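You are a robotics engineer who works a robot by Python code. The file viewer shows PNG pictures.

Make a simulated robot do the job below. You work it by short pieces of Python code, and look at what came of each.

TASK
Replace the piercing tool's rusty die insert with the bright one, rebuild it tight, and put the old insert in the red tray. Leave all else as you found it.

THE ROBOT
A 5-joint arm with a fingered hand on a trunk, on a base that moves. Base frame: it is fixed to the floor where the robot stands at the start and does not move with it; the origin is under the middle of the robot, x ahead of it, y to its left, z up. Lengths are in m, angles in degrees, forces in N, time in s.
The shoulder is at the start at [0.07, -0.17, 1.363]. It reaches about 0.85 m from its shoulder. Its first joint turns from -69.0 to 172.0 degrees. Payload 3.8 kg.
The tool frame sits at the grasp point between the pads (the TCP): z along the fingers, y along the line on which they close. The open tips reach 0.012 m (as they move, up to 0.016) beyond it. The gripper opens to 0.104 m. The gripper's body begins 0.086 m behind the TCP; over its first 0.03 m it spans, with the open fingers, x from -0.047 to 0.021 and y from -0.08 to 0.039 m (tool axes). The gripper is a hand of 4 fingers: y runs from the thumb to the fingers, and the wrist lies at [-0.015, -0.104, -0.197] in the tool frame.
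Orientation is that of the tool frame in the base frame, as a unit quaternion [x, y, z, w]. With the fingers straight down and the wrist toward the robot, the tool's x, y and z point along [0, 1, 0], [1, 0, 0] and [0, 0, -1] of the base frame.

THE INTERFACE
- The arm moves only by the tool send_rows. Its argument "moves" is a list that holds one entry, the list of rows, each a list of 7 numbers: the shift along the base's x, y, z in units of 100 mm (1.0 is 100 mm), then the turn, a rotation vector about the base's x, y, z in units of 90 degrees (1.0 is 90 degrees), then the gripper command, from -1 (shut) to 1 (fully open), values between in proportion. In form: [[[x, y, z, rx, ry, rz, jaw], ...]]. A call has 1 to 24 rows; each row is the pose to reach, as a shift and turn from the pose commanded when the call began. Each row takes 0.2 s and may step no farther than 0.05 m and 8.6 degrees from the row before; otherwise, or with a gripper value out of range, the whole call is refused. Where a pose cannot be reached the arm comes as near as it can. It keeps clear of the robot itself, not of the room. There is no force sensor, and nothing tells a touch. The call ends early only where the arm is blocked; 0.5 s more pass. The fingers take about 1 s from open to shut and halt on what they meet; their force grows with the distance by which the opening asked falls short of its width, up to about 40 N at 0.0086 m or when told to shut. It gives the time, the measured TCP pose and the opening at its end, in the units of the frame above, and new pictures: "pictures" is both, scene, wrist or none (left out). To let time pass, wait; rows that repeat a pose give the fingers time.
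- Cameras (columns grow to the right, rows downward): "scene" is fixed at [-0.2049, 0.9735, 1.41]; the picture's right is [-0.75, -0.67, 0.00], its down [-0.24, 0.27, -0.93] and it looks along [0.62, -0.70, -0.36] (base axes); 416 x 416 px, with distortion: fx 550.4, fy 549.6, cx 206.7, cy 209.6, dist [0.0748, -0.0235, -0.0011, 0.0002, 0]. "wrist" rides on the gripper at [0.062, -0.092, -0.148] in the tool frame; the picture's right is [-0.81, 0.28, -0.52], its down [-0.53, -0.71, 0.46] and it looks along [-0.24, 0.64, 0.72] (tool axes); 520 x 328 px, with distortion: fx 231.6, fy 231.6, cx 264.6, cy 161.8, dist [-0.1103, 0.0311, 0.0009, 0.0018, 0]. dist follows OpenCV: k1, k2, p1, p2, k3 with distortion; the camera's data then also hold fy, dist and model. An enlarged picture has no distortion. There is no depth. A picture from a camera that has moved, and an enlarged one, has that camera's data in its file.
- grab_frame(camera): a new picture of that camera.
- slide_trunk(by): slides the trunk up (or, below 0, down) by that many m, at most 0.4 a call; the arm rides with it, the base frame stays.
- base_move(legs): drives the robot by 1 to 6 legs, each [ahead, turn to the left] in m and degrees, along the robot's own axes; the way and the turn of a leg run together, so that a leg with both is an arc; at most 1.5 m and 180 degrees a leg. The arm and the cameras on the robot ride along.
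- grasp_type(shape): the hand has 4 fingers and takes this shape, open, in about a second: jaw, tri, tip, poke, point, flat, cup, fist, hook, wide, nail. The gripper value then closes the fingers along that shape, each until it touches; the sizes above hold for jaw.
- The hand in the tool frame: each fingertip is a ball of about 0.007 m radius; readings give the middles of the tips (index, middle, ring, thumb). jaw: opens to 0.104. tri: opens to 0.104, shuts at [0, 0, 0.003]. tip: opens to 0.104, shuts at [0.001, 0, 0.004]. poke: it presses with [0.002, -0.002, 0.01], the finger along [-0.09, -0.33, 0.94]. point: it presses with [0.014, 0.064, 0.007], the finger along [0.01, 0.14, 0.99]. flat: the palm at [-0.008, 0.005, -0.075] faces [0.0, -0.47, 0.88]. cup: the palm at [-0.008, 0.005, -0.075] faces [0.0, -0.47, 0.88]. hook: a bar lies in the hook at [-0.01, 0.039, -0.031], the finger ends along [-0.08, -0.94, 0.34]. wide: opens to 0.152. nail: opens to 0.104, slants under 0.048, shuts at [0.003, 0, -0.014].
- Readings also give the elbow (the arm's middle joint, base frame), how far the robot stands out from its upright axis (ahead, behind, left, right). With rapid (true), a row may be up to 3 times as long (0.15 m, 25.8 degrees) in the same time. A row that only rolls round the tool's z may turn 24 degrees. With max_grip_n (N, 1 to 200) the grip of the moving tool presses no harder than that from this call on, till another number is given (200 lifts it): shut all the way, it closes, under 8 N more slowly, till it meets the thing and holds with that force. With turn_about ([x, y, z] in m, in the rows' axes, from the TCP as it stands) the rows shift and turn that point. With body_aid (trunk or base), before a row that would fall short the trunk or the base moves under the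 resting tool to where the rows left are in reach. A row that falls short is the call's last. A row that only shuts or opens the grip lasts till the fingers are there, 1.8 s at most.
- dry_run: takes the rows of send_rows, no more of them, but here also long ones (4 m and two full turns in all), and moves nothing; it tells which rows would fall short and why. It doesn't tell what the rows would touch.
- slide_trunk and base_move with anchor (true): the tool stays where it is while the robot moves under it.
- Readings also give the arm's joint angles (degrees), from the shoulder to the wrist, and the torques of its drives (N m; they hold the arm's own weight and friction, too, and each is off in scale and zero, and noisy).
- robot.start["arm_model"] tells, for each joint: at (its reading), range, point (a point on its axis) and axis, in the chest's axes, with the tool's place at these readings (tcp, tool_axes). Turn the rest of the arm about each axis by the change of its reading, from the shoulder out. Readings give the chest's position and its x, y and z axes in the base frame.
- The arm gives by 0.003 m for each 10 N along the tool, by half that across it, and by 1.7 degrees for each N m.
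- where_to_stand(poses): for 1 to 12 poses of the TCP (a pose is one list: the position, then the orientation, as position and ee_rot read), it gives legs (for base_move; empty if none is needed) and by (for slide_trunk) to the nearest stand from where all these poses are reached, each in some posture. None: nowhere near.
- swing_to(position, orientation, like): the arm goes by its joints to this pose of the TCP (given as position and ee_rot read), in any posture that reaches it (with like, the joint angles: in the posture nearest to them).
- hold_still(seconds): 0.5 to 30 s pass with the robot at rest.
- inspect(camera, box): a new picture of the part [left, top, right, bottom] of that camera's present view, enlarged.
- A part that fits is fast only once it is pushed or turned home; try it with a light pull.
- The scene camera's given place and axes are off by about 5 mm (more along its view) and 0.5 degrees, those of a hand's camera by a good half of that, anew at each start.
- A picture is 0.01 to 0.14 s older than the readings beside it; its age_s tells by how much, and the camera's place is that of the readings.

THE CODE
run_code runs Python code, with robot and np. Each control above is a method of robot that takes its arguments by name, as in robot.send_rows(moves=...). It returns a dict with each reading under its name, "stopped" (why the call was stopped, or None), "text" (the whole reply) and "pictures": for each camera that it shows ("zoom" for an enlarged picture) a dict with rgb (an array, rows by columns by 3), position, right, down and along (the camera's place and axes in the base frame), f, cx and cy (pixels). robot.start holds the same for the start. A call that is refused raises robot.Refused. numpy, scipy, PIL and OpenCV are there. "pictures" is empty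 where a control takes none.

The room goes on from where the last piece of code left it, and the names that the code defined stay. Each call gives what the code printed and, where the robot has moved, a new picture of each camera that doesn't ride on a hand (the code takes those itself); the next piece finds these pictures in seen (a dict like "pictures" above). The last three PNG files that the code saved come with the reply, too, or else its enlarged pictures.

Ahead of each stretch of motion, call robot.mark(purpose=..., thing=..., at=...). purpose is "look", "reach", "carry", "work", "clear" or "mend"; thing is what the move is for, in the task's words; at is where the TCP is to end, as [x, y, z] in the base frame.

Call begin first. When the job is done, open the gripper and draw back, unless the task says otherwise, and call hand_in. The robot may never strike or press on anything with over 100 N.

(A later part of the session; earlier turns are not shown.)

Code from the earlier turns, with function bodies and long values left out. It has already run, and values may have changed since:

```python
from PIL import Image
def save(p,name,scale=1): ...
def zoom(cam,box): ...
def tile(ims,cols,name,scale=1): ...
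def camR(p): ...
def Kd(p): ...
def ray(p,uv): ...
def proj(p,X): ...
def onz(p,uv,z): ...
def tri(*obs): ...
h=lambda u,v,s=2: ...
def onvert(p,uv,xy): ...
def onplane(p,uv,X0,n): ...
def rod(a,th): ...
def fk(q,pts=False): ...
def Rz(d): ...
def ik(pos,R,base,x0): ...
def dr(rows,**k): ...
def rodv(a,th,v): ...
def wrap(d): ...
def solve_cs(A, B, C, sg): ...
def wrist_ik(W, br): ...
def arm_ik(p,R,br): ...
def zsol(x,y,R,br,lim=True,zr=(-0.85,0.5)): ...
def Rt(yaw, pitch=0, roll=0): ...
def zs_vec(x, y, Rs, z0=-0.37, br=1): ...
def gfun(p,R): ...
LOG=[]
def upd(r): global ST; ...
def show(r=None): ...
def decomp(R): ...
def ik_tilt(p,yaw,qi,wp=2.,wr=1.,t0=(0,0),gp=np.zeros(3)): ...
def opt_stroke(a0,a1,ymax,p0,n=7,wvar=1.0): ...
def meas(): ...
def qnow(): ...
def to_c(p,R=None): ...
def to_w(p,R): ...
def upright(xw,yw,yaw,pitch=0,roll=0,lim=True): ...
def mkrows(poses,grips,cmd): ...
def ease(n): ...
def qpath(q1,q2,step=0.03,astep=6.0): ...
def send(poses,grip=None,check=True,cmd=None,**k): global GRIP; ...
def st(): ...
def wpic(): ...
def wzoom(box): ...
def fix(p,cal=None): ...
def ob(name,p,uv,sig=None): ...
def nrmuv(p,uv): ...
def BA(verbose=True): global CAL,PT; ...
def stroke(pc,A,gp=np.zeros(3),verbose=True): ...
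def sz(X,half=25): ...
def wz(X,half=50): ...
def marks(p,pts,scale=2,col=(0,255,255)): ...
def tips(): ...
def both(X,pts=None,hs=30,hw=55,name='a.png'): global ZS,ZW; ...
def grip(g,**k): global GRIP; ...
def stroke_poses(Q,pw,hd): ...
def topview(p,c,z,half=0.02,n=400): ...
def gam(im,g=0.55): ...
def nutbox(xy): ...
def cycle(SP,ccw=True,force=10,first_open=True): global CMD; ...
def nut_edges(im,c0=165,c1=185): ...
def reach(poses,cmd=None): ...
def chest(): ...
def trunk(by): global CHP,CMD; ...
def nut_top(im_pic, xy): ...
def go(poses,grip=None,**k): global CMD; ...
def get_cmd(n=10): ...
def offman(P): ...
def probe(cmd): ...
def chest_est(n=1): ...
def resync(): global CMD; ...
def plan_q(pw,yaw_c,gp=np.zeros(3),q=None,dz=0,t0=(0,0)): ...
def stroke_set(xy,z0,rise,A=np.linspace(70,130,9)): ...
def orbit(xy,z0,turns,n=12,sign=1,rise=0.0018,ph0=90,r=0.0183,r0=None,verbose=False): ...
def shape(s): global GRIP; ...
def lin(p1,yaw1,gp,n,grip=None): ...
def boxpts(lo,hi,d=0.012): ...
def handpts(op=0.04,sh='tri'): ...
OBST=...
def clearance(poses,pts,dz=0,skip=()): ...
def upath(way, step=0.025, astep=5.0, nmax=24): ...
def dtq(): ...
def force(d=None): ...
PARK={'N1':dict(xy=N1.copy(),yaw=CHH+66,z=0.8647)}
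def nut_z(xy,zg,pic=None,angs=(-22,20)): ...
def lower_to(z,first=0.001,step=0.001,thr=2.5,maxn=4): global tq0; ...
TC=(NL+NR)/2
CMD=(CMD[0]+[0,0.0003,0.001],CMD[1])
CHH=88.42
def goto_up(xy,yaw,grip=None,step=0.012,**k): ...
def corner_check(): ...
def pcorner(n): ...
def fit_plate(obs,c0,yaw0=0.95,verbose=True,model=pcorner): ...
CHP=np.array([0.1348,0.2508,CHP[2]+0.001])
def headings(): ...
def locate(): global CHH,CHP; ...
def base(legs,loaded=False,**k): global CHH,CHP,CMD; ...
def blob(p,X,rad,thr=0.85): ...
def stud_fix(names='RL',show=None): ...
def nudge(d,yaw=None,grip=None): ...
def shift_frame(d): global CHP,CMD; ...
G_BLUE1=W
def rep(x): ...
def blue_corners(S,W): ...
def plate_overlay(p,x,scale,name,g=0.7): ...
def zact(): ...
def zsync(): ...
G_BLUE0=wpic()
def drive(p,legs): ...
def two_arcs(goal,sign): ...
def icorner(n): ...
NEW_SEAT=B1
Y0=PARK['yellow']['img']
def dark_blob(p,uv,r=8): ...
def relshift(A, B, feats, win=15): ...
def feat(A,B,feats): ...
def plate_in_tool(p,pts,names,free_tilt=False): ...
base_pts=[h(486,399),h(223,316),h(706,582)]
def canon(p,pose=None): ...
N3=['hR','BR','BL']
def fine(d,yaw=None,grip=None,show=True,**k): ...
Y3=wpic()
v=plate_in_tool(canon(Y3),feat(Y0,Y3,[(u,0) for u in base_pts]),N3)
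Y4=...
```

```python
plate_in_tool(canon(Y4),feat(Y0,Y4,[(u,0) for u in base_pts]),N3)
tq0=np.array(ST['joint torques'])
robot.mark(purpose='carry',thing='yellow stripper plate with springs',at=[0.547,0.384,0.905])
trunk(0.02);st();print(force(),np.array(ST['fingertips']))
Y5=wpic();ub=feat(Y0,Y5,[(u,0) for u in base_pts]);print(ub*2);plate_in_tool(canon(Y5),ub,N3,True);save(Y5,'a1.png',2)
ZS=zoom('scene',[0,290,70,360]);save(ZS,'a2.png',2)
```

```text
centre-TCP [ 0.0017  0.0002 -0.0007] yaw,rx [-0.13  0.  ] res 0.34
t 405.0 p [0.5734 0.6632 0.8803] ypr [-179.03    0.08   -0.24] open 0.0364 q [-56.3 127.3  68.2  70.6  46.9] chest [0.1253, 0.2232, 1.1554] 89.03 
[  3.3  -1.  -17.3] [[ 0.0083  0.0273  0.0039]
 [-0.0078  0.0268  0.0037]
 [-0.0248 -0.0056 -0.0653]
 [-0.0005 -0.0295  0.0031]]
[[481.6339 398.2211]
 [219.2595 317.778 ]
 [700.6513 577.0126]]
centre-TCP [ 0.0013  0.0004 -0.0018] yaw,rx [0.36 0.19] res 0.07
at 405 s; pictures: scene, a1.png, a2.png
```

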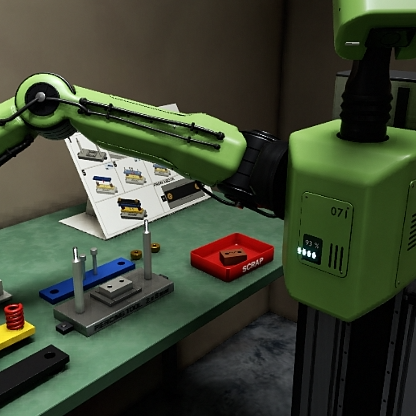

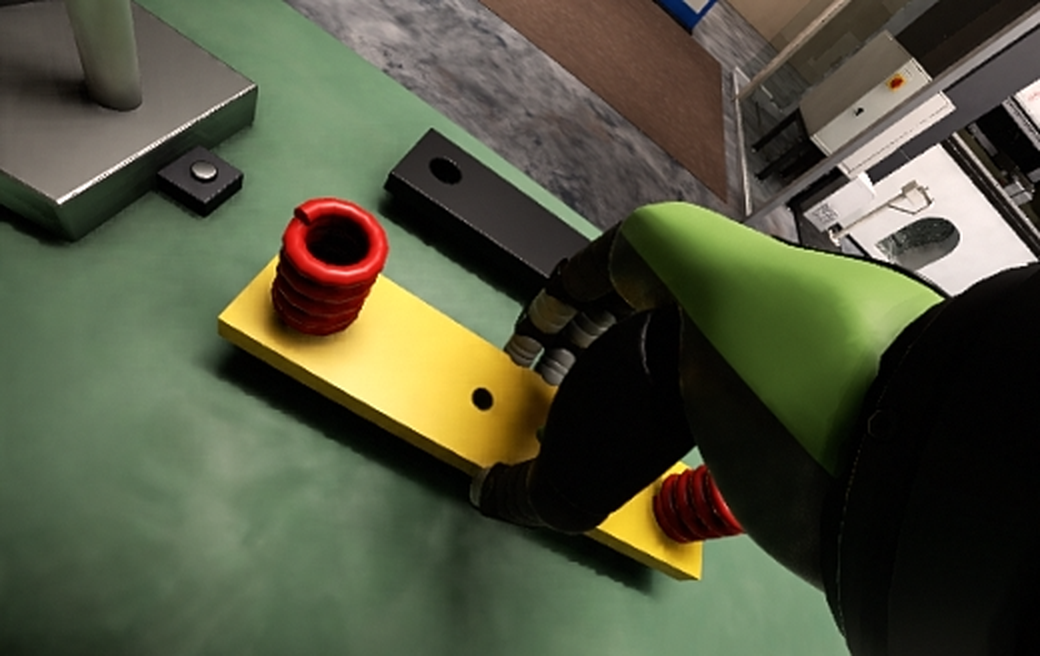

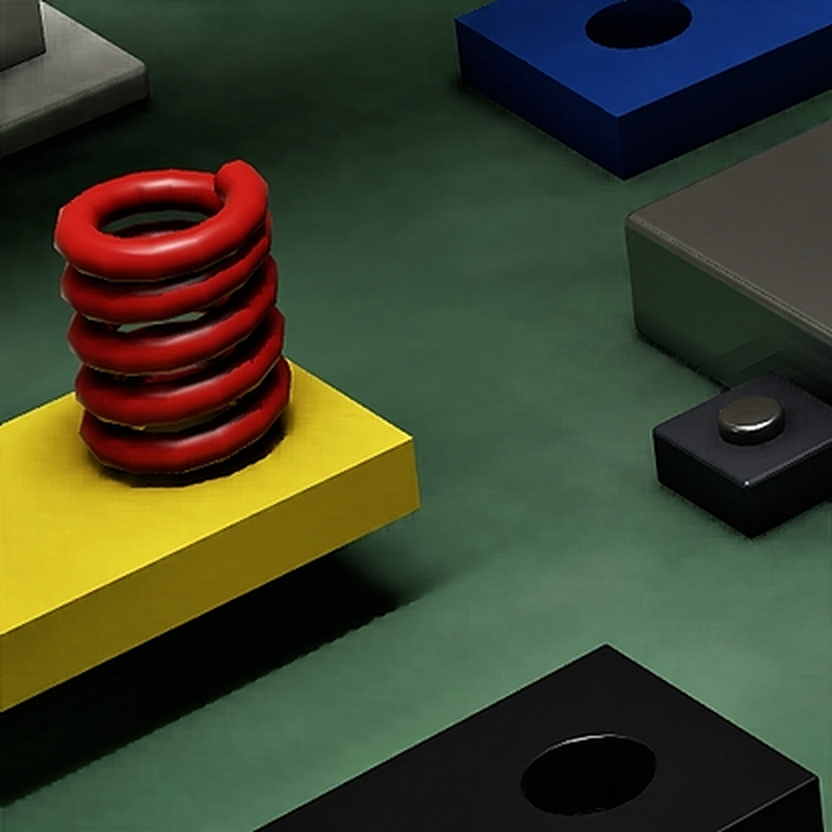

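```python
trunk(1.04-zact());st()
Y6=wpic();ub=feat(Y5,Y6,[(u,0) for u in ub]);print(ub*2);plate_in_tool(canon(Y6),ub,N3,True);save(Y6,'a1.png',2)
print(np.array(ST['fingertips']))
# plan the drive
pc=to_c(CMD[0]);print(pc,CHP,CHH)
for a in (-0.27,-0.278,-0.285):
    e=drive((CHP[0],CHP[1],CHH),[[a,0]])[-1];print(e,e[:2]+(Rz(e[2])@pc)[:2])
```

```text
t 407.3 p [0.5755 0.6646 1.0385] ypr [-179.19    0.      0.  ] open 0.0363 q [-56.2 127.3  67.9  71.2  47.1] chest [0.1257, 0.224, 1.3116] 89.03 
[[481.8246 396.8558]
 [221.1203 313.4815]
 [699.0919 579.3985]]
centre-TCP [ 0.0011  0.0002 -0.0018] yaw,rx [-0.33  0.01] res 0.09
[[ 0.0083  0.0273  0.0039]
 [-0.0078  0.0268  0.0037]
 [-0.0256 -0.005  -0.0653]
 [-0.0005 -0.0295  0.0031]]
[ 0.4478 -0.4411 -0.2707] [0.1249 0.2198 1.312 ] 89.02713687839437
[ 0.1203 -0.0501 89.0271] [0.5689 0.3901]
[ 0.1201 -0.0581 89.0271] [0.5688 0.3821]
[ 0.12   -0.0651 89.0271] [0.5687 0.3751]
at 407 s; pictures: scene, a1.png
```

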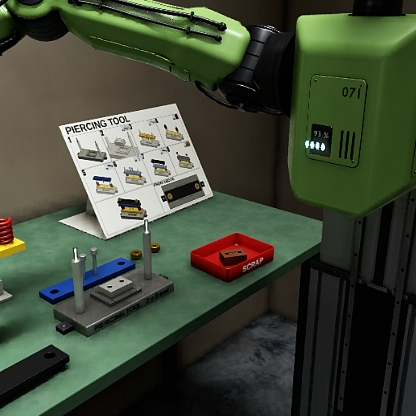

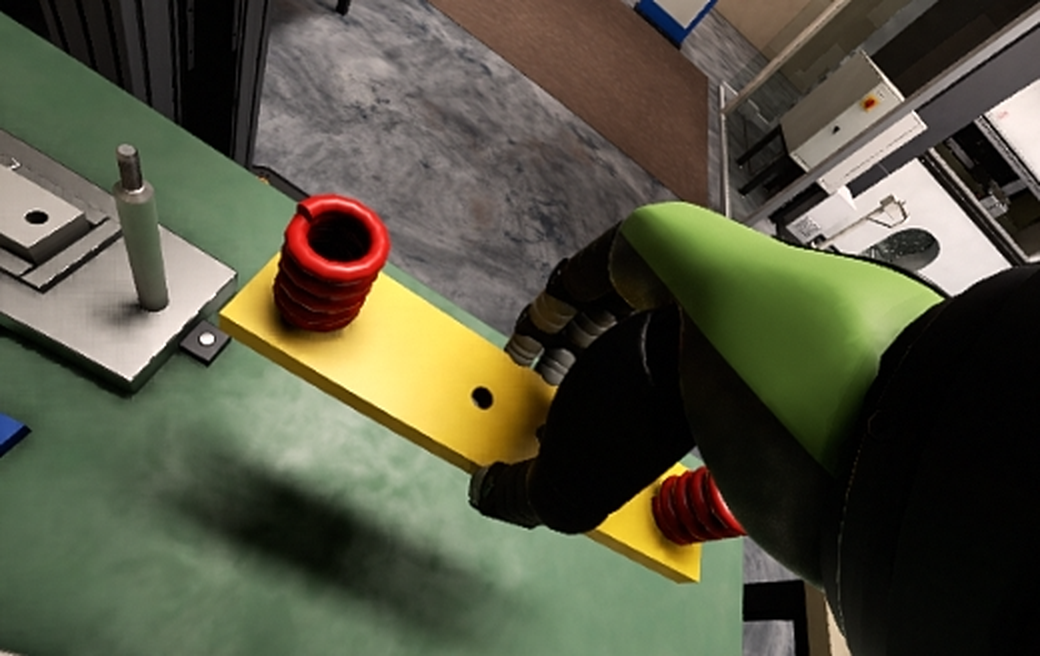

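```python
def hyp(b,xy,yaw):
    pc=Rz(-b[2])@np.r_[np.array(xy)-b[:2],0];o=zsol(pc[0],pc[1],Rt(yaw-b[2],0,0),1,zr=(-0.56,-0.05),lim=True)
    return pc[:2].round(3),(round(o[0][0],4),np.round(o[0][1],1)) if o else None
for leg in ([-0.277,0],[-0.277,1.5],[-0.277,3]):
    b=drive((CHP[0],CHP[1],CHH),[leg])[-1];print(leg,b,b[:2]+(Rz(b[2])@pc)[:2])
    for xy in ([0.546,0.385],[0.6,0.375],[0.663,0.364]): print('   ',xy,hyp(b,xy,181))
print(ST.get('stands out'),[k for k in ST.keys()])
```

```text
[-0.277, 0] [ 0.1201 -0.0571 89.0271] [0.5688 0.3831]
    [0.546, 0.385] (array([ 0.449, -0.418]), (-0.2725, array([-54.6, 128.5,  72.9,  67.3,  48.8])))
    [0.6, 0.375] (array([ 0.44 , -0.472]), (-0.2672, array([-58.4, 125.9,  61.1,  76.9,  44.8])))
    [0.663, 0.364] (array([ 0.43 , -0.536]), (-0.2035, array([-60.1, 124.7,  41.4,  95.7,  42.9])))
[-0.277, 1.5] [ 0.1238 -0.0571 90.5271] [0.5607 0.3947]
    [0.546, 0.385] (array([ 0.438, -0.426]), (-0.2935, array([-56.5, 126.5,  73.3,  65.2,  47.5])))
    [0.6, 0.375] (array([ 0.428, -0.48 ]), (-0.2873, array([-60. , 123.9,  61.7,  74.8,  43.6])))
    [0.663, 0.364] (array([ 0.416, -0.543]), (-0.2338, array([-61.9, 122.3,  43.4,  92. ,  41.4])))
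[-0.277, 3] [ 0.1274 -0.0571 92.0271] [0.5524 0.406 ]
    [0.546, 0.385] (array([ 0.427, -0.434]), (-0.3116, array([-58.1, 124.5,  73.6,  63.3,  46.4])))
    [0.6, 0.375] (array([ 0.415, -0.488]), (-0.3047, array([-61.3, 121.8,  62.2,  72.9,  42.6])))
    [0.663, 0.364] (array([ 0.402, -0.55 ]), (-0.2569, array([-63.3, 120.1,  44.8,  89.2,  40.2])))
[0.519, 0.272, 0.309, 0.611] ['stopped', 'text', 'time', 'position', 'ee_rot', 'opening', 'shape', 'fingertips', 'joint angles', 'joint torques', 'elbow', 'trunk travel left (down, up)', 'robot x, y, heading', 'stands out', 'chest position', 'chest axes', 'pictures']
at 407 s; pictures: none, as the robot has not moved
```

```python
base([[-0.275,0]],loaded=True);st()
Y7=wpic();ub=feat(Y6,Y7,[(u,0) for u in ub]);v=plate_in_tool(canon(Y7),ub,N3,True)
print('cmd',CMD[0],decomp(CMD[1]));resync();print(CMD[0]);stud_fix('R');save(Y7,'a1.png',2)
```

```text
headings [89.31 89.31 89.  ] est [ 0.1222 -0.0557  1.3094] chest [ 0.1206 -0.0563  1.3107] CHP [ 0.1219 -0.0559  1.312 ]
t 409.7 p [0.5696 0.3855 1.0388] ypr [-178.87    0.     -0.16] open 0.0355 q [-56.2 127.4  67.9  71.3  47.2] chest [0.1206, -0.0563, 1.3107] 89.25 
centre-TCP [ 0.0042 -0.0002  0.0013] yaw,rx [ 1.82 -0.78] res 2.08
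cmd [0.5688 0.3861 1.0413] (np.float64(-178.77966374566464), np.float64(0.14123483492959557), np.float64(-0.19903320137734637))
resync: dp [ 0.0004 -0.0009  0.0001] drot [-0.16  0.11 -0.15] off [ 0.0007 -0.0003] chest est-CHP [ 0.0003  0.0002 -0.0026] [-0.0013 -0.0004 -0.0013]
[0.5692 0.3852 1.0414]
R none
at 410 s; pictures: scene, a1.png
```

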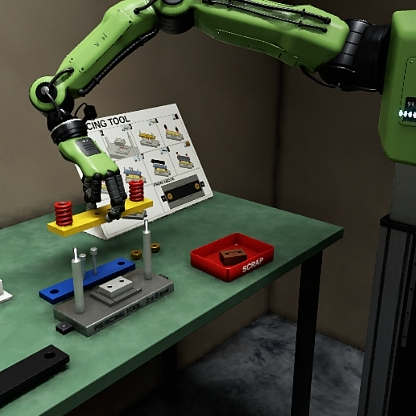

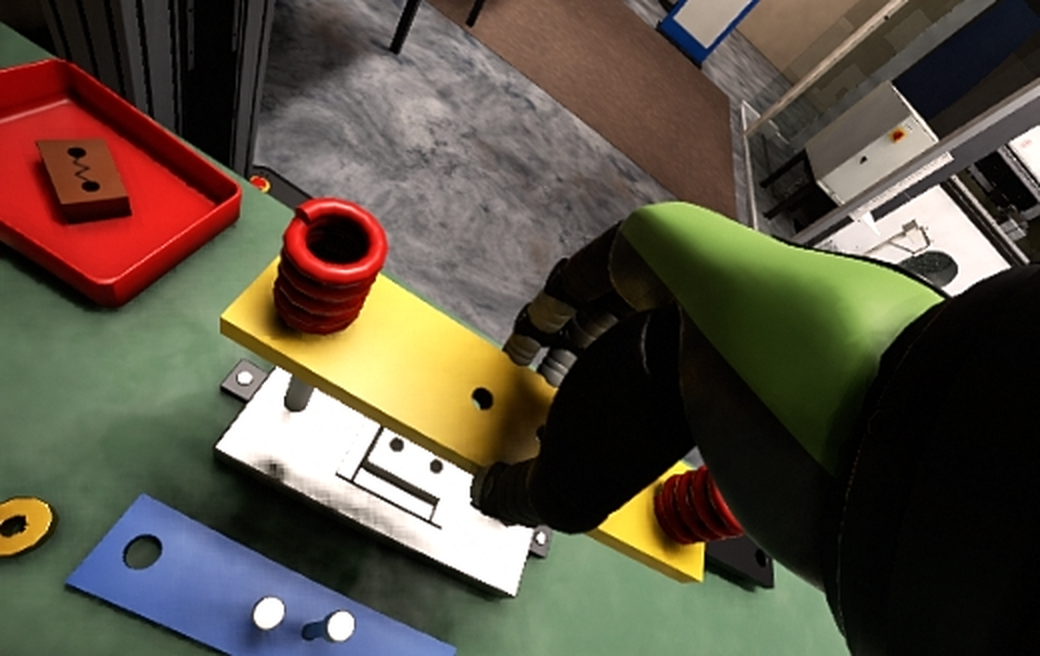

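```python
P=upath([(0.5455,0.3847,181.0)],step=0.01);print(np.array([p for p,R in P]))
assert min(p[2] for p,R in P)>1.03
go(P);st();trunk(1.023-zact());st();print(zact())
YS=sz([*TC,1.02],62);Y8=wpic()
Image.fromarray(gam(marks(YS,None,2.5),0.7)).save('a1.png');save(Y8,'a2.png',2.5)
```

```text
[[0.5615 0.385  1.0378]
 [0.5536 0.3849 1.0349]
 [0.5455 0.3847 1.0326]]
t 410.7 p [0.544  0.3848 1.0303] ypr [-178.87   -0.24    0.08] open 0.0355 q [-55.1 128.   73.5  66.5  48.2] chest [0.1208, -0.0551, 1.3106] 89.25 
t 411.5 p [0.5446 0.3855 1.0228] ypr [-178.87   -0.16   -0.  ] open 0.0355 q [-55.1 127.9  73.6  66.3  48.2] chest [0.1217, -0.0556, 1.3036] 89.25 
1.0232999817460928
at 412 s; pictures: scene, a1.png, a2.png
```

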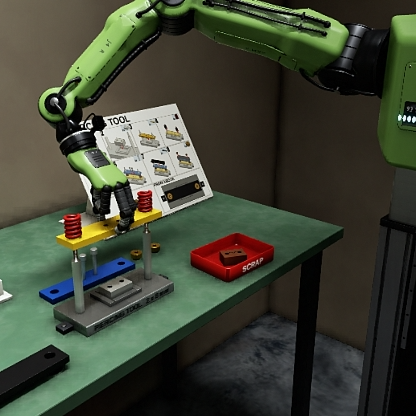

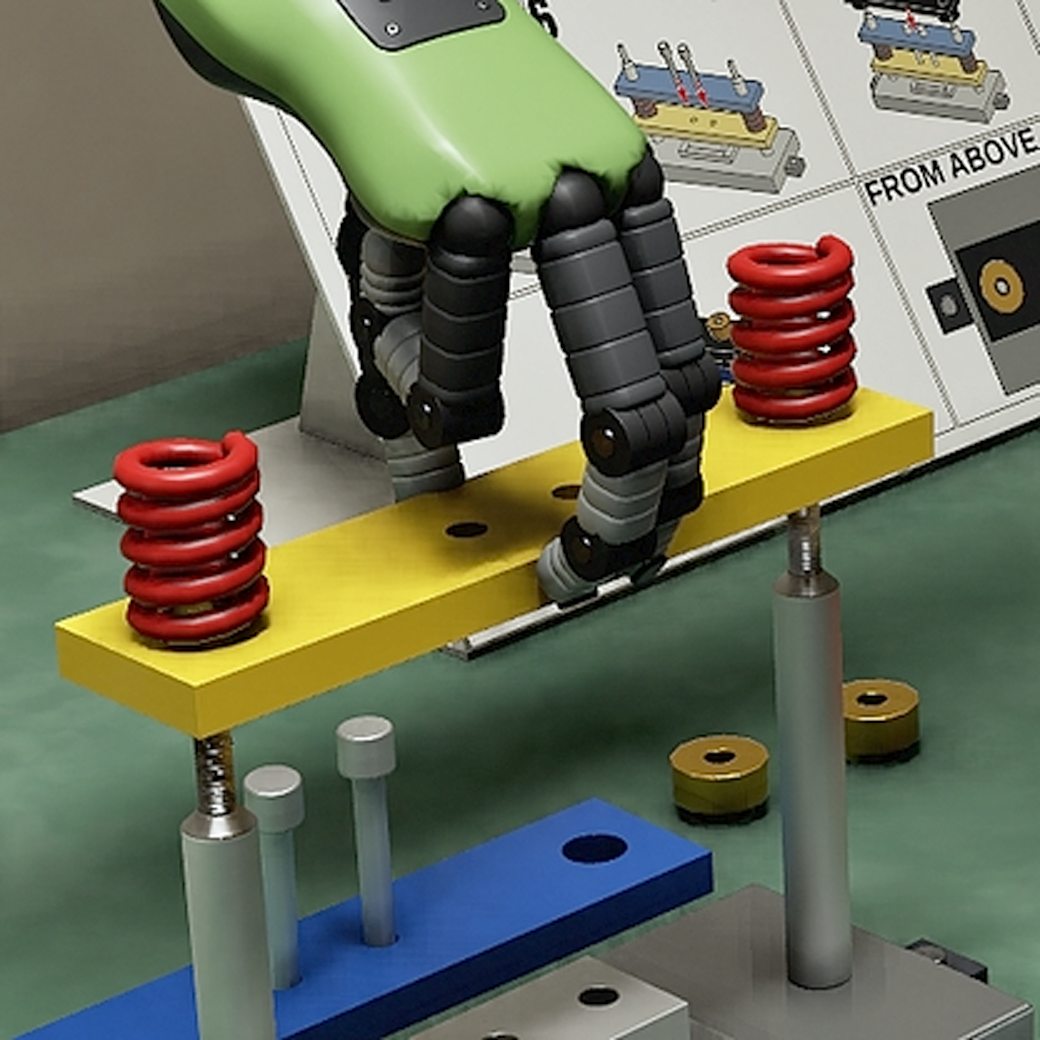

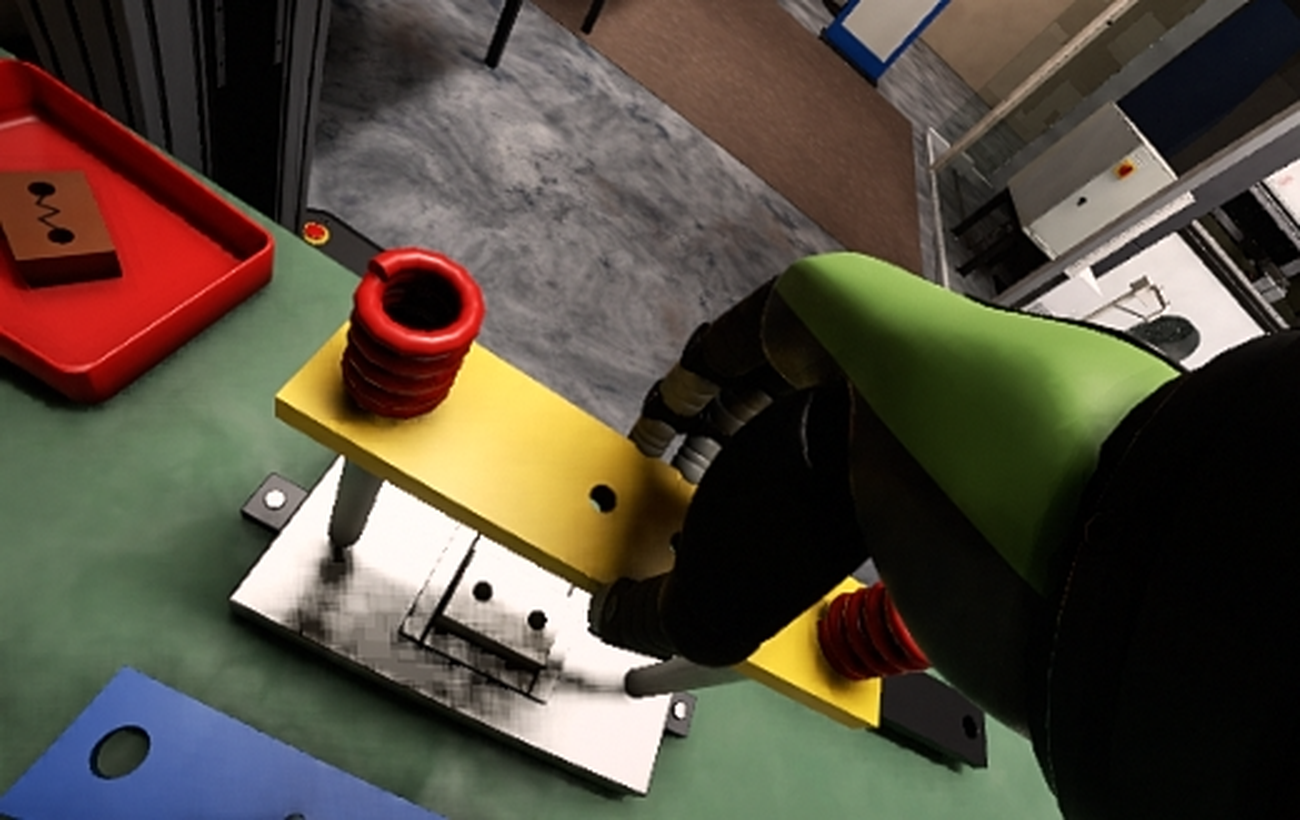

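```python
s=2.5
Y8c=canon(Y8)
# the hand's true place from the insert's holes
IHL=[onz(fix(NEW_SEAT),dark_blob(NEW_SEAT,h(u,v+200-520,2),20),0.8948) for u,v in ((332,718),(487,644))];print(np.array(IHL))
for uv in (h(537,620,s),h(482,591,s)): print(onz(fix(Y8c),dark_blob(Y8,uv,5),0.8948))
so=[(YS,'FL',h(195,686,s)),(YS,'BL',h(55,624,s)),(YS,'FR',h(932,411,s)),(YS,'FLb',h(197,739,s)),(YS,'FRb',h(934,455,s)),(YS,'BLb',h(59,676,s))]
wo=[(Y8c,'BR',h(276,398,s)),(Y8c,'BL',h(878,726,s))]
x=fit_plate(so+wo,[0.546,0.385,1.021]);rep(x)
xs=fit_plate(so,[0.546,0.385,1.021]);rep(xs)
plate_in_tool(Y8c,[h(602,498,s),h(276,398,s),h(878,726,s)],N3,True);
```

```text
[[0.5466 0.4005 0.8948]
 [0.5469 0.3706 0.8948]]
[0.5484 0.3999 0.8948]
[0.5479 0.3702 0.8948]
plate top centre [0.5463 0.3857 1.022 ] rx(L up) ry(front up) yaw [0.56 0.75 1.03] res mm 0.66 [0.4 0.4 0.3 0.4 0.7 0.4 0.8 0.3]
hole L bottom - stud [-0.001   0.0007] z 1.0108
hole R bottom - stud [-0.0008  0.0004] z 1.0092
tips in plate [[-0.0289 -0.0096 -0.0034]
 [-0.0289  0.0086 -0.0039]
 [ 0.0025  0.0261  0.0659]
 [ 0.0278  0.0003 -0.002 ]]
plate top centre [0.5483 0.384  1.0212] rx(L up) ry(front up) yaw [0.3  0.16 0.71] res mm 0.43 [0.3 0.2 0.4 0.3 0.4 0.2]
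hole L bottom - stud [ 0.0015 -0.0011] z 1.0096
hole R bottom - stud [ 0.0008 -0.0015] z 1.0087
tips in plate [[-0.0308 -0.0079 -0.0023]
 [-0.0309  0.0103 -0.0027]
 [ 0.0012  0.0276  0.0668]
 [ 0.0259  0.0023 -0.0015]]
centre-TCP [ 0.0015  0.0002 -0.0021] yaw,rx [-0.32  1.02] res 0.28
at 412 s; pictures: none, as the robot has not moved
```

```python
tq0=np.array(ST['joint torques'])
for dz in (-0.025,-0.035):
    trunk(dz);f=force();print(zact().round(4),f)
    if f[2]>4: break
st()
YS=sz([*TC,0.97],62);Y9=wpic()
Image.fromarray(gam(marks(YS,None,2.5),0.7)).save('a1.png');save(Y9,'a2.png',2)
```

```text
0.9996 [-0.2  0.1 -0.1]
0.9636 [-0.4  2.2  0.3]
t 413.6 p [0.5439 0.3845 0.9633] ypr [-178.87   -0.08   -0.08] open 0.0355 q [-55.1 127.9  73.6  66.3  48.2] chest [0.1215, -0.0553, 1.2437] 89.25
at 414 s; pictures: scene, a1.png, a2.png
```

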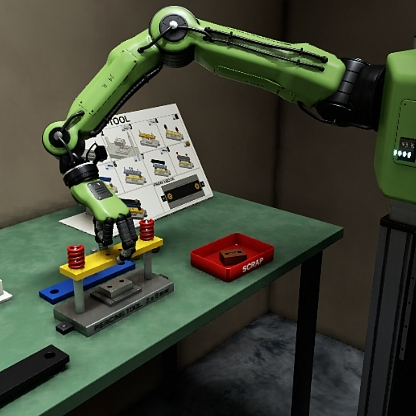

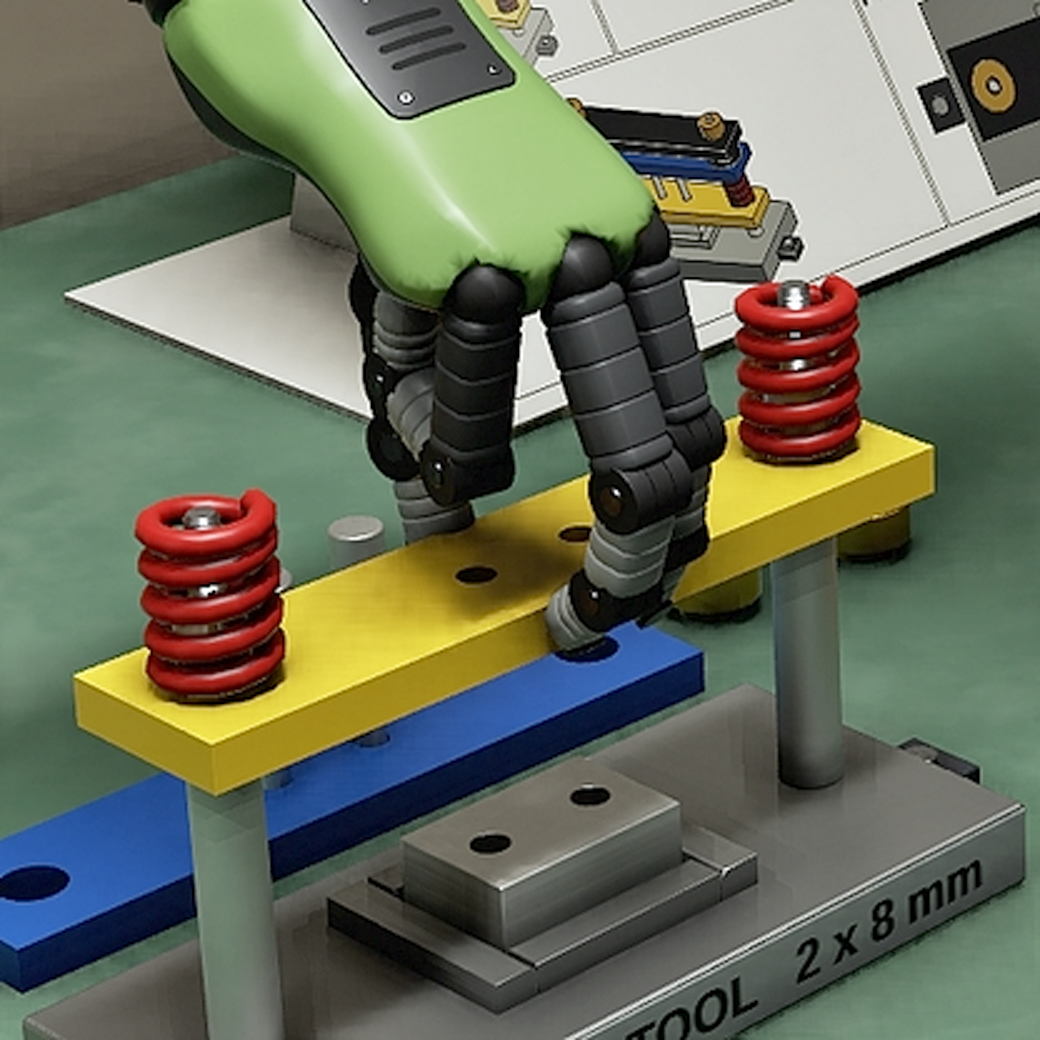

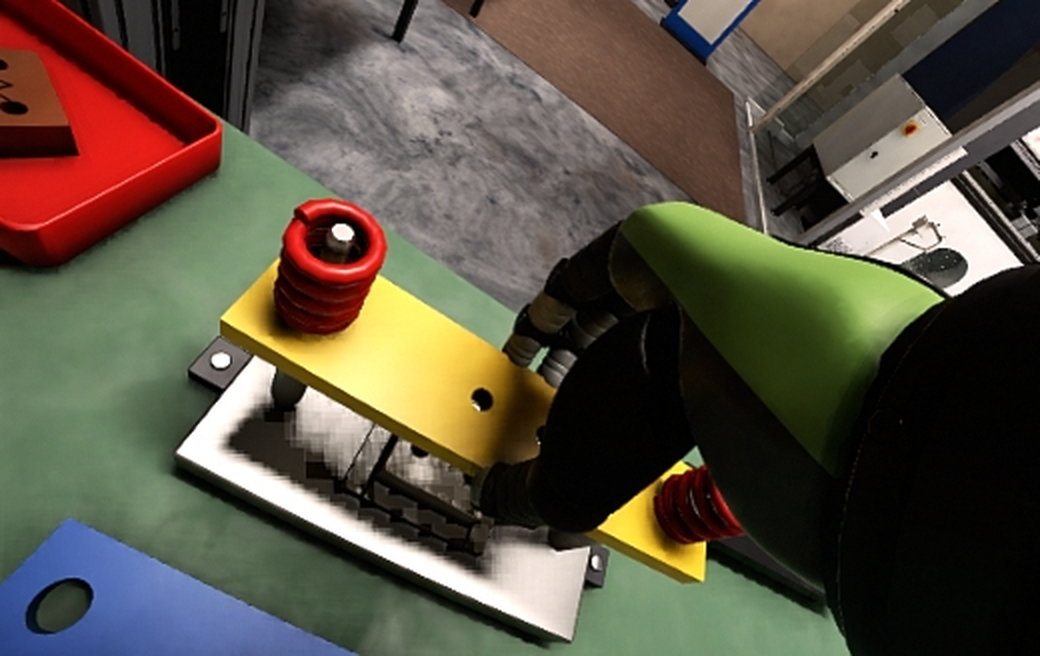

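```python
trunk(-0.057);f=force();print(zact().round(4),f)
if f[2]<7:
    trunk(-0.0018);f=force();print(zact().round(4),f)
st()
YS=sz([*TC,0.93],62);Y9=wpic()
Image.fromarray(gam(marks(YS,None,2.5),0.7)).save('a1.png');save(Y9,'a2.png',2)
```

```text
0.908 [-0.4  1.7  3.6]
0.9069 [-0.2  3.7  5.5]
t 415.3 p [0.5449 0.386  0.9075] ypr [-178.87   -0.16   -0.  ] open 0.0355 q [-55.2 128.   73.5  66.4  48.2] chest [0.1215, -0.0559, 1.1861] 89.25
at 415 s; pictures: scene, a1.png, a2.png
```

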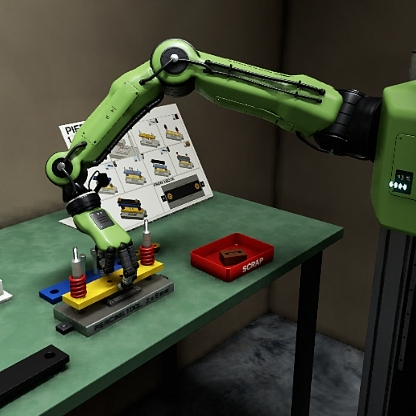

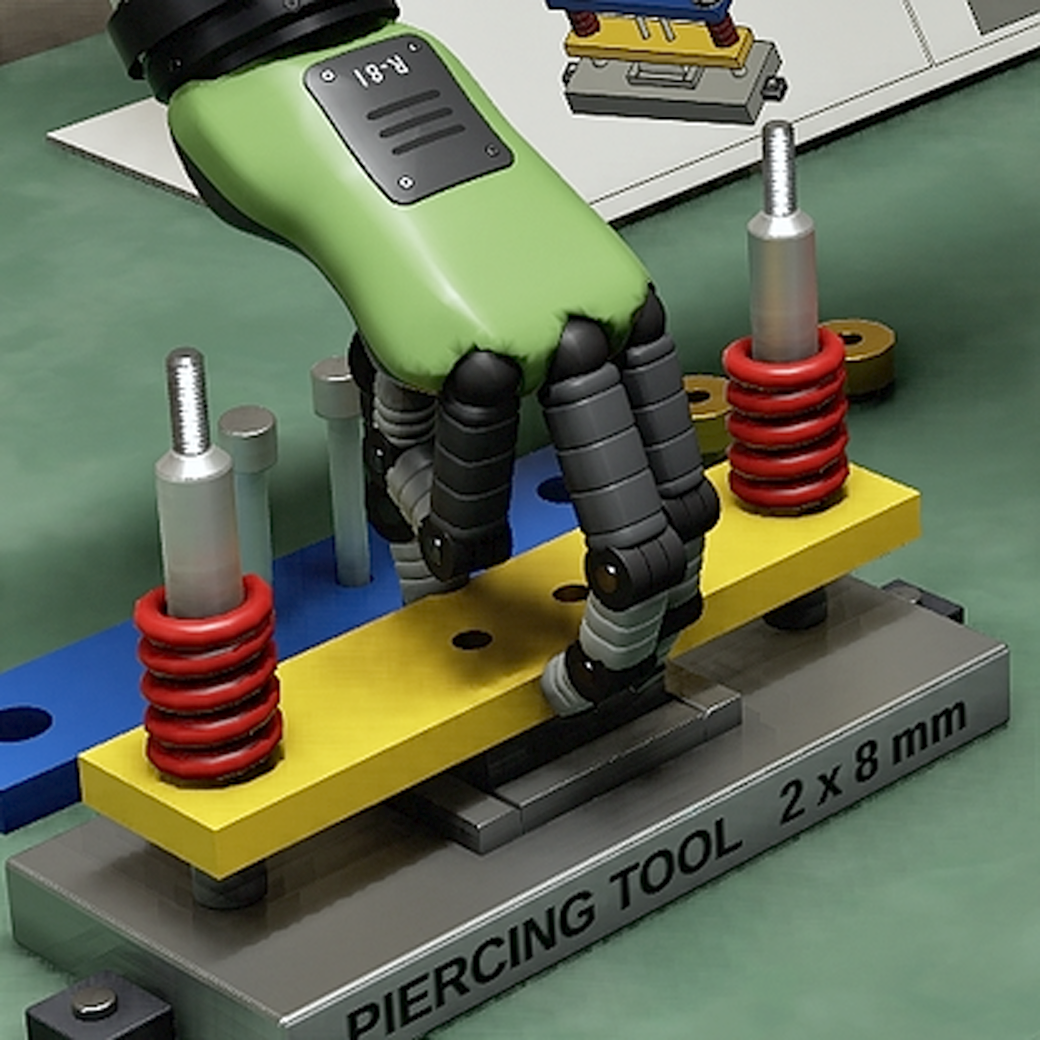

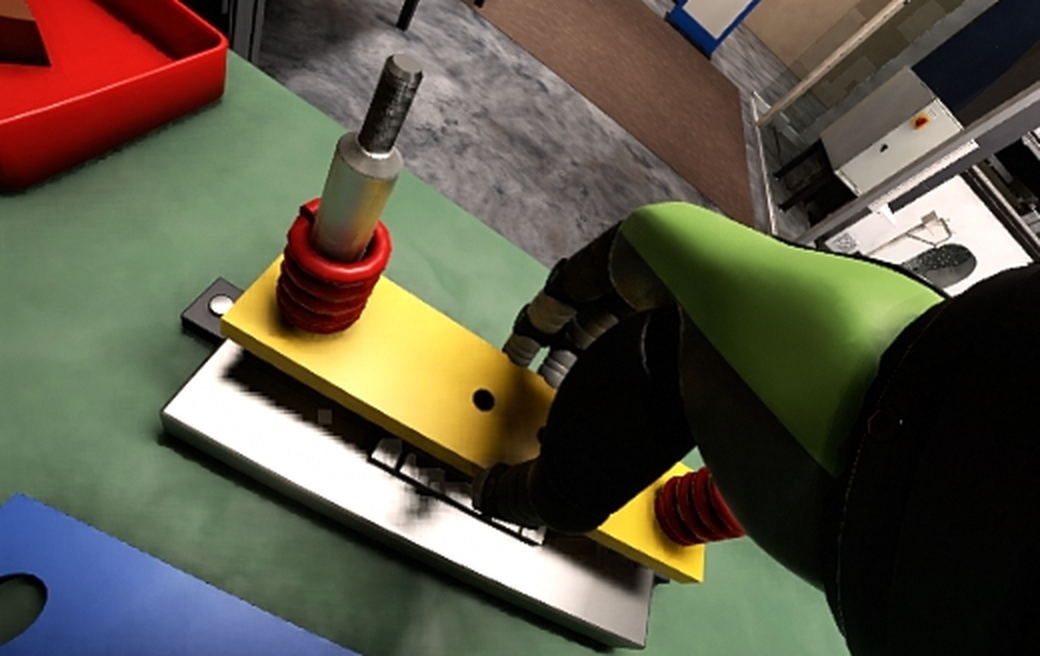

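```python
robot.mark(purpose='clear',thing='yellow stripper plate',at=[0.546,0.385,0.96])
grip(0.3);st();zsync();trunk(0.96-CMD[0][2]);zsync();st()
OBST.pop('yelpark',None);OBST['yellow']=([0.52,0.278,0.85],[0.574,0.492,0.908]);OBST['sprL']=([0.528,0.452,0.9],[0.564,0.488,0.95]);OBST['sprR']=([0.53,0.282,0.9],[0.566,0.318,0.95])
BS=sz([0.666,0.366,0.89],50);BW=wpic()
Image.fromarray(gam(marks(BS,None,2.5),0.7)).save('a1.png');save(BW,'a2.png',2);save(PARK['blue']['img'],'a3.png',2)
```

```text
t 416.8 p [0.5438 0.3846 0.9056] ypr [-178.87    0.25   -0.24] open 0.0699 q [-55.4 128.1  73.8  65.7  48.1] chest [0.1199, -0.0567, 1.1876] 89.25 
t 418.1 p [0.5457 0.3855 0.9538] ypr [-178.79   -0.16   -0.16] open 0.0696 q [-55.2 128.   73.5  66.4  48.2] chest [0.1211, -0.0561, 1.2349] 89.25
at 418 s; pictures: scene, a1.png, a2.png, a3.png
```

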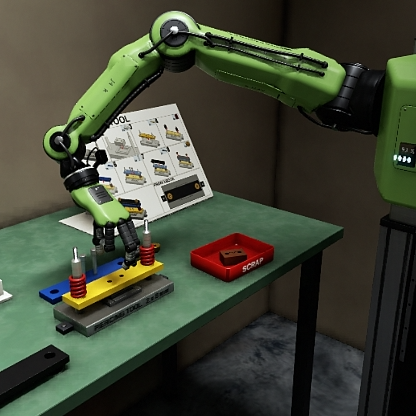

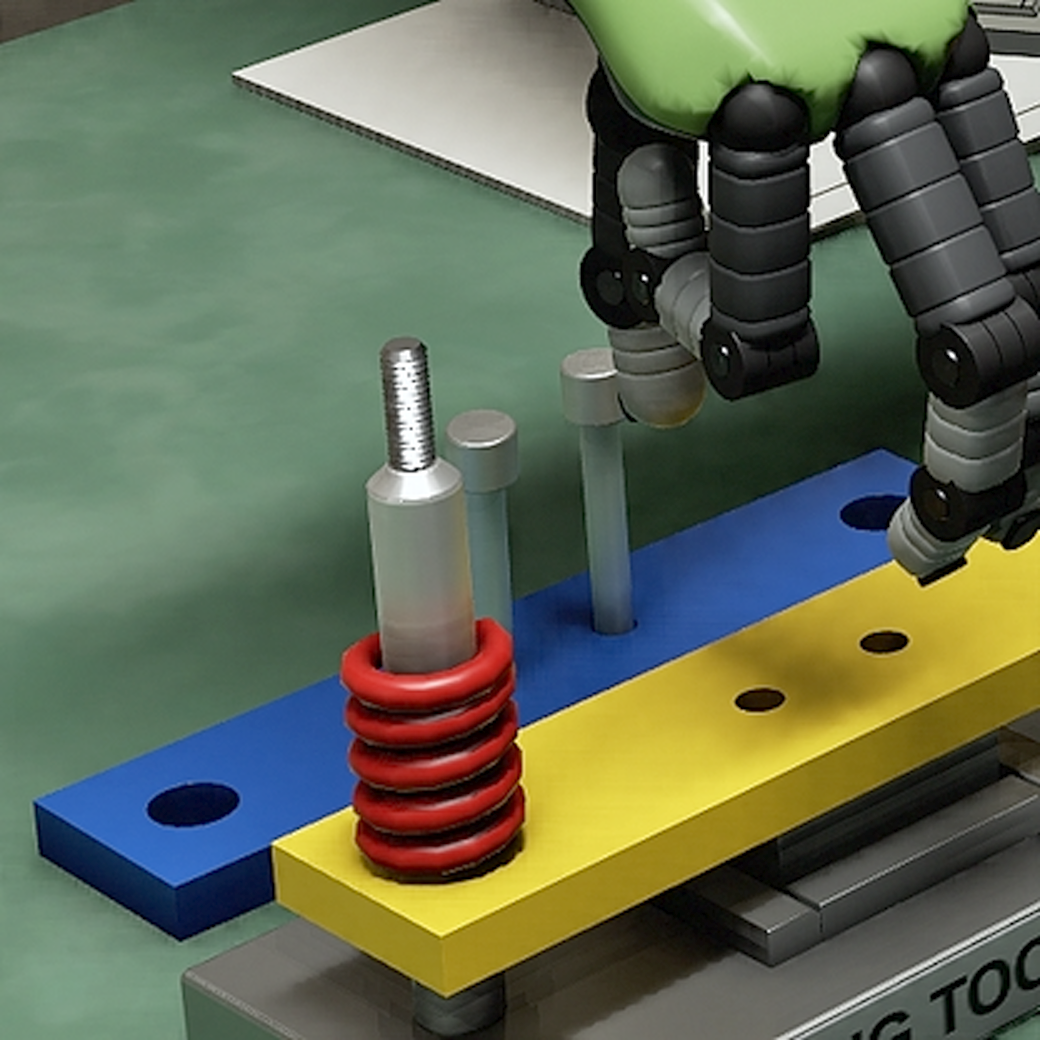

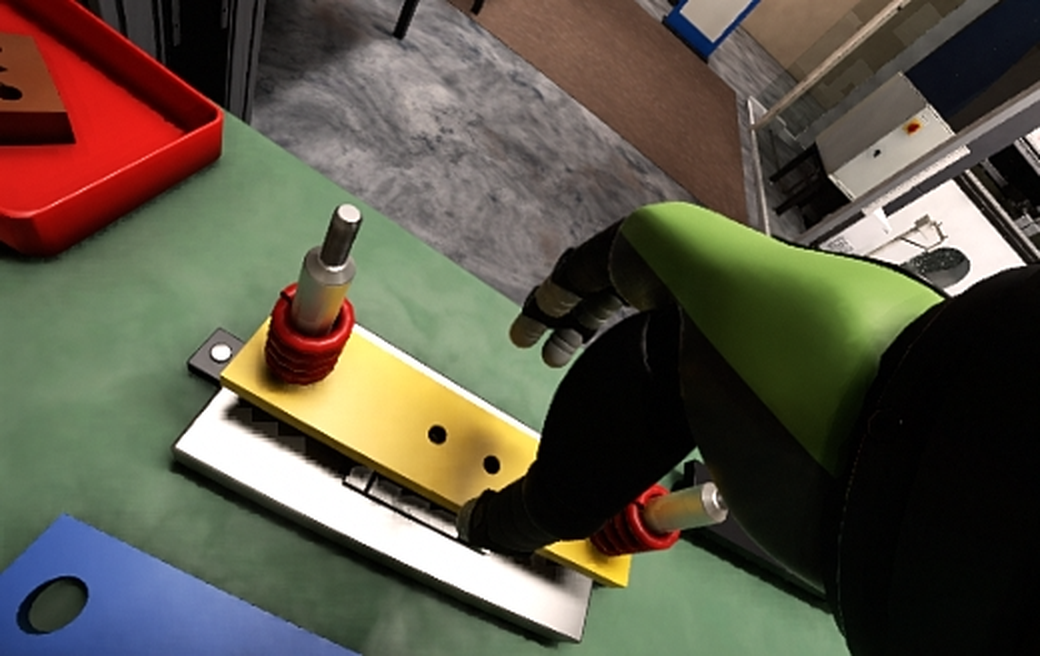

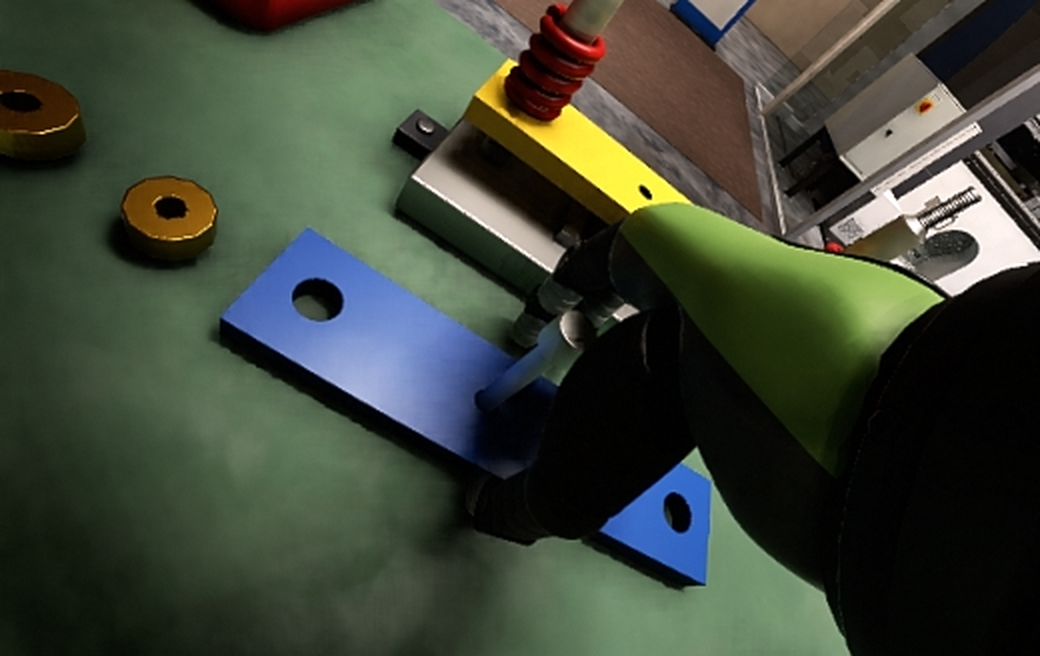

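```python
s=2.5
xb=fit_plate([(BS,'FL',h(176,887,s)),(BS,'BL',h(34,803,s)),(BS,'BR',h(882,448,s)),(BS,'holeL',h(194,804,s)),(canon(Y7),'FR',h(142,493)),(canon(Y7),'BR',h(66,584)),(canon(Y7),'holeR',h(142,552))],[0.666,0.366,0.8615])
for n,uv in (('FL',(176,887)),('BL',(34,803)),('BR',(882,448)),('holeL',(194,804))): print(n,onz(fix(BS),h(*uv,s),0.8615))
print('L head',tri((fix(BS),h(481,428,s)),(fix(canon(Y7)),h(340,626))),onz(fix(BS),h(481,428,s),0.9195))
print('R head',tri((fix(BS),h(593,362,s)),(fix(canon(Y7)),h(268,612))),onz(fix(BS),h(593,362,s),0.9195))
B0=PARK['blue']['img']
NB=['BR','FR','holeR','holeL','BL']
plate_in_tool(canon(B0),[h(220,319),h(308,228),h(318,299),h(678,513),h(706,585)],NB,True)
tile([gam(marks(G_BLUE0,None,2),0.7),gam(marks(G_BLUE1,None,2),0.7)],1,'a1.png')
P=upath([(0.60,0.378,181),(0.665,0.368,181)],step=0.025);print(np.array([p for p,R in P]));print(clearance(P,handpts(0.07)))
```

```text
plate top centre [0.6574 0.3666 0.8634] rx(L up) ry(front up) yaw [ 0.58 -0.16  0.46] res mm 1.93 [0.3 0.4 2.  0.4 0.5 1.2 0.7]
FL [0.6373 0.4687 0.8615]
BL [0.6846 0.4687 0.8615]
BR [0.683  0.2586 0.8615]
holeL [0.6614 0.4484 0.8615]
L head (array([0.652 , 0.3831, 0.9211]), [0.0004626022129300165, 0.0004626022129299311]) [0.6545 0.3809 0.9195]
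R head (array([0.659 , 0.3502, 0.9216]), [0.00016608475476393298, 0.0001660847547640172]) [0.6626 0.3473 0.9195]
centre-TCP [0.0034 0.0016 0.0009] yaw,rx [-0.03 -0.23] res 0.62
[[0.5609 0.3829 0.9555]
 [0.5827 0.3803 0.96  ]
 [0.6069 0.377  0.9704]
 [0.6294 0.3737 0.9864]
 [0.647  0.3709 1.006 ]
 [0.6587 0.369  1.025 ]
 [0.665  0.368  1.0392]]
((0.0252, 'postL', 0), np.float64(0.0945))
at 418 s; pictures: a1.png
```

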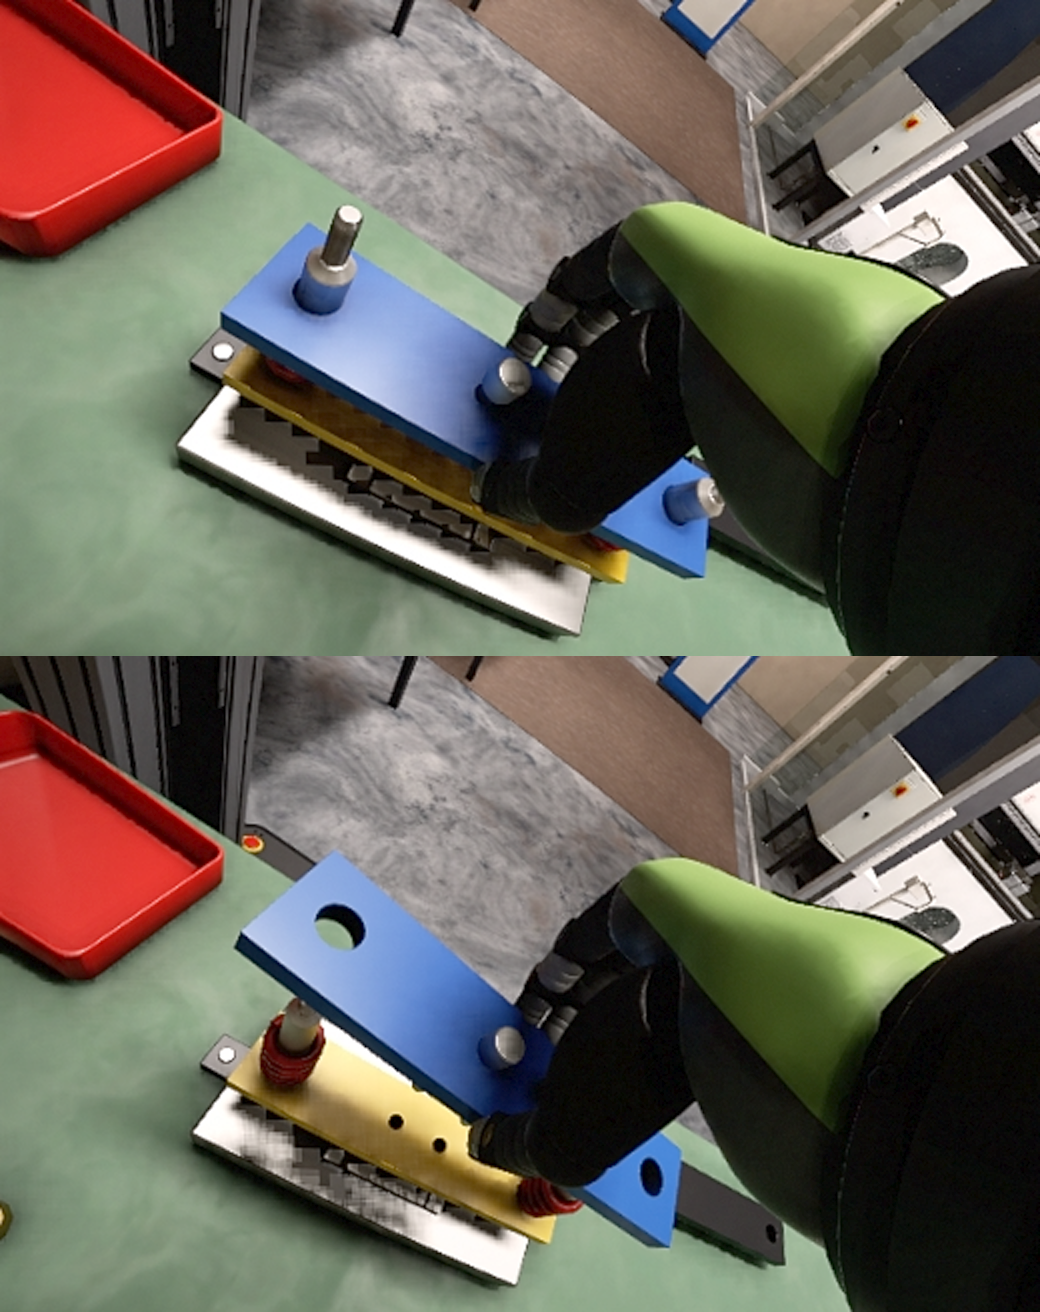

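```python
robot.mark(purpose='reach',thing='blue punch holder plate with punches',at=[0.662,0.364,0.8617])
P=upath([(0.60,0.378,181),(0.6615,0.3665,180.6)],step=0.025)
go(P,grip=0.35);zsync();trunk(0.945-CMD[0][2]);zsync();st()
BW=wpic();save(BW,'a1.png',2.5)
BZ=wz([0.661,0.364,0.89],60);Image.fromarray(gam(marks(BZ,None,2.5),0.7)).save('a2.png')
```

```text
t 421.1 p [0.6587 0.3674 0.9468] ypr [-179.19   -0.      0.16] open 0.0721 q [-60.1 124.4  42.8  94.   43.3] chest [0.1207, -0.0566, 1.158] 89.25
at 421 s; pictures: scene, a1.png, a2.png
```

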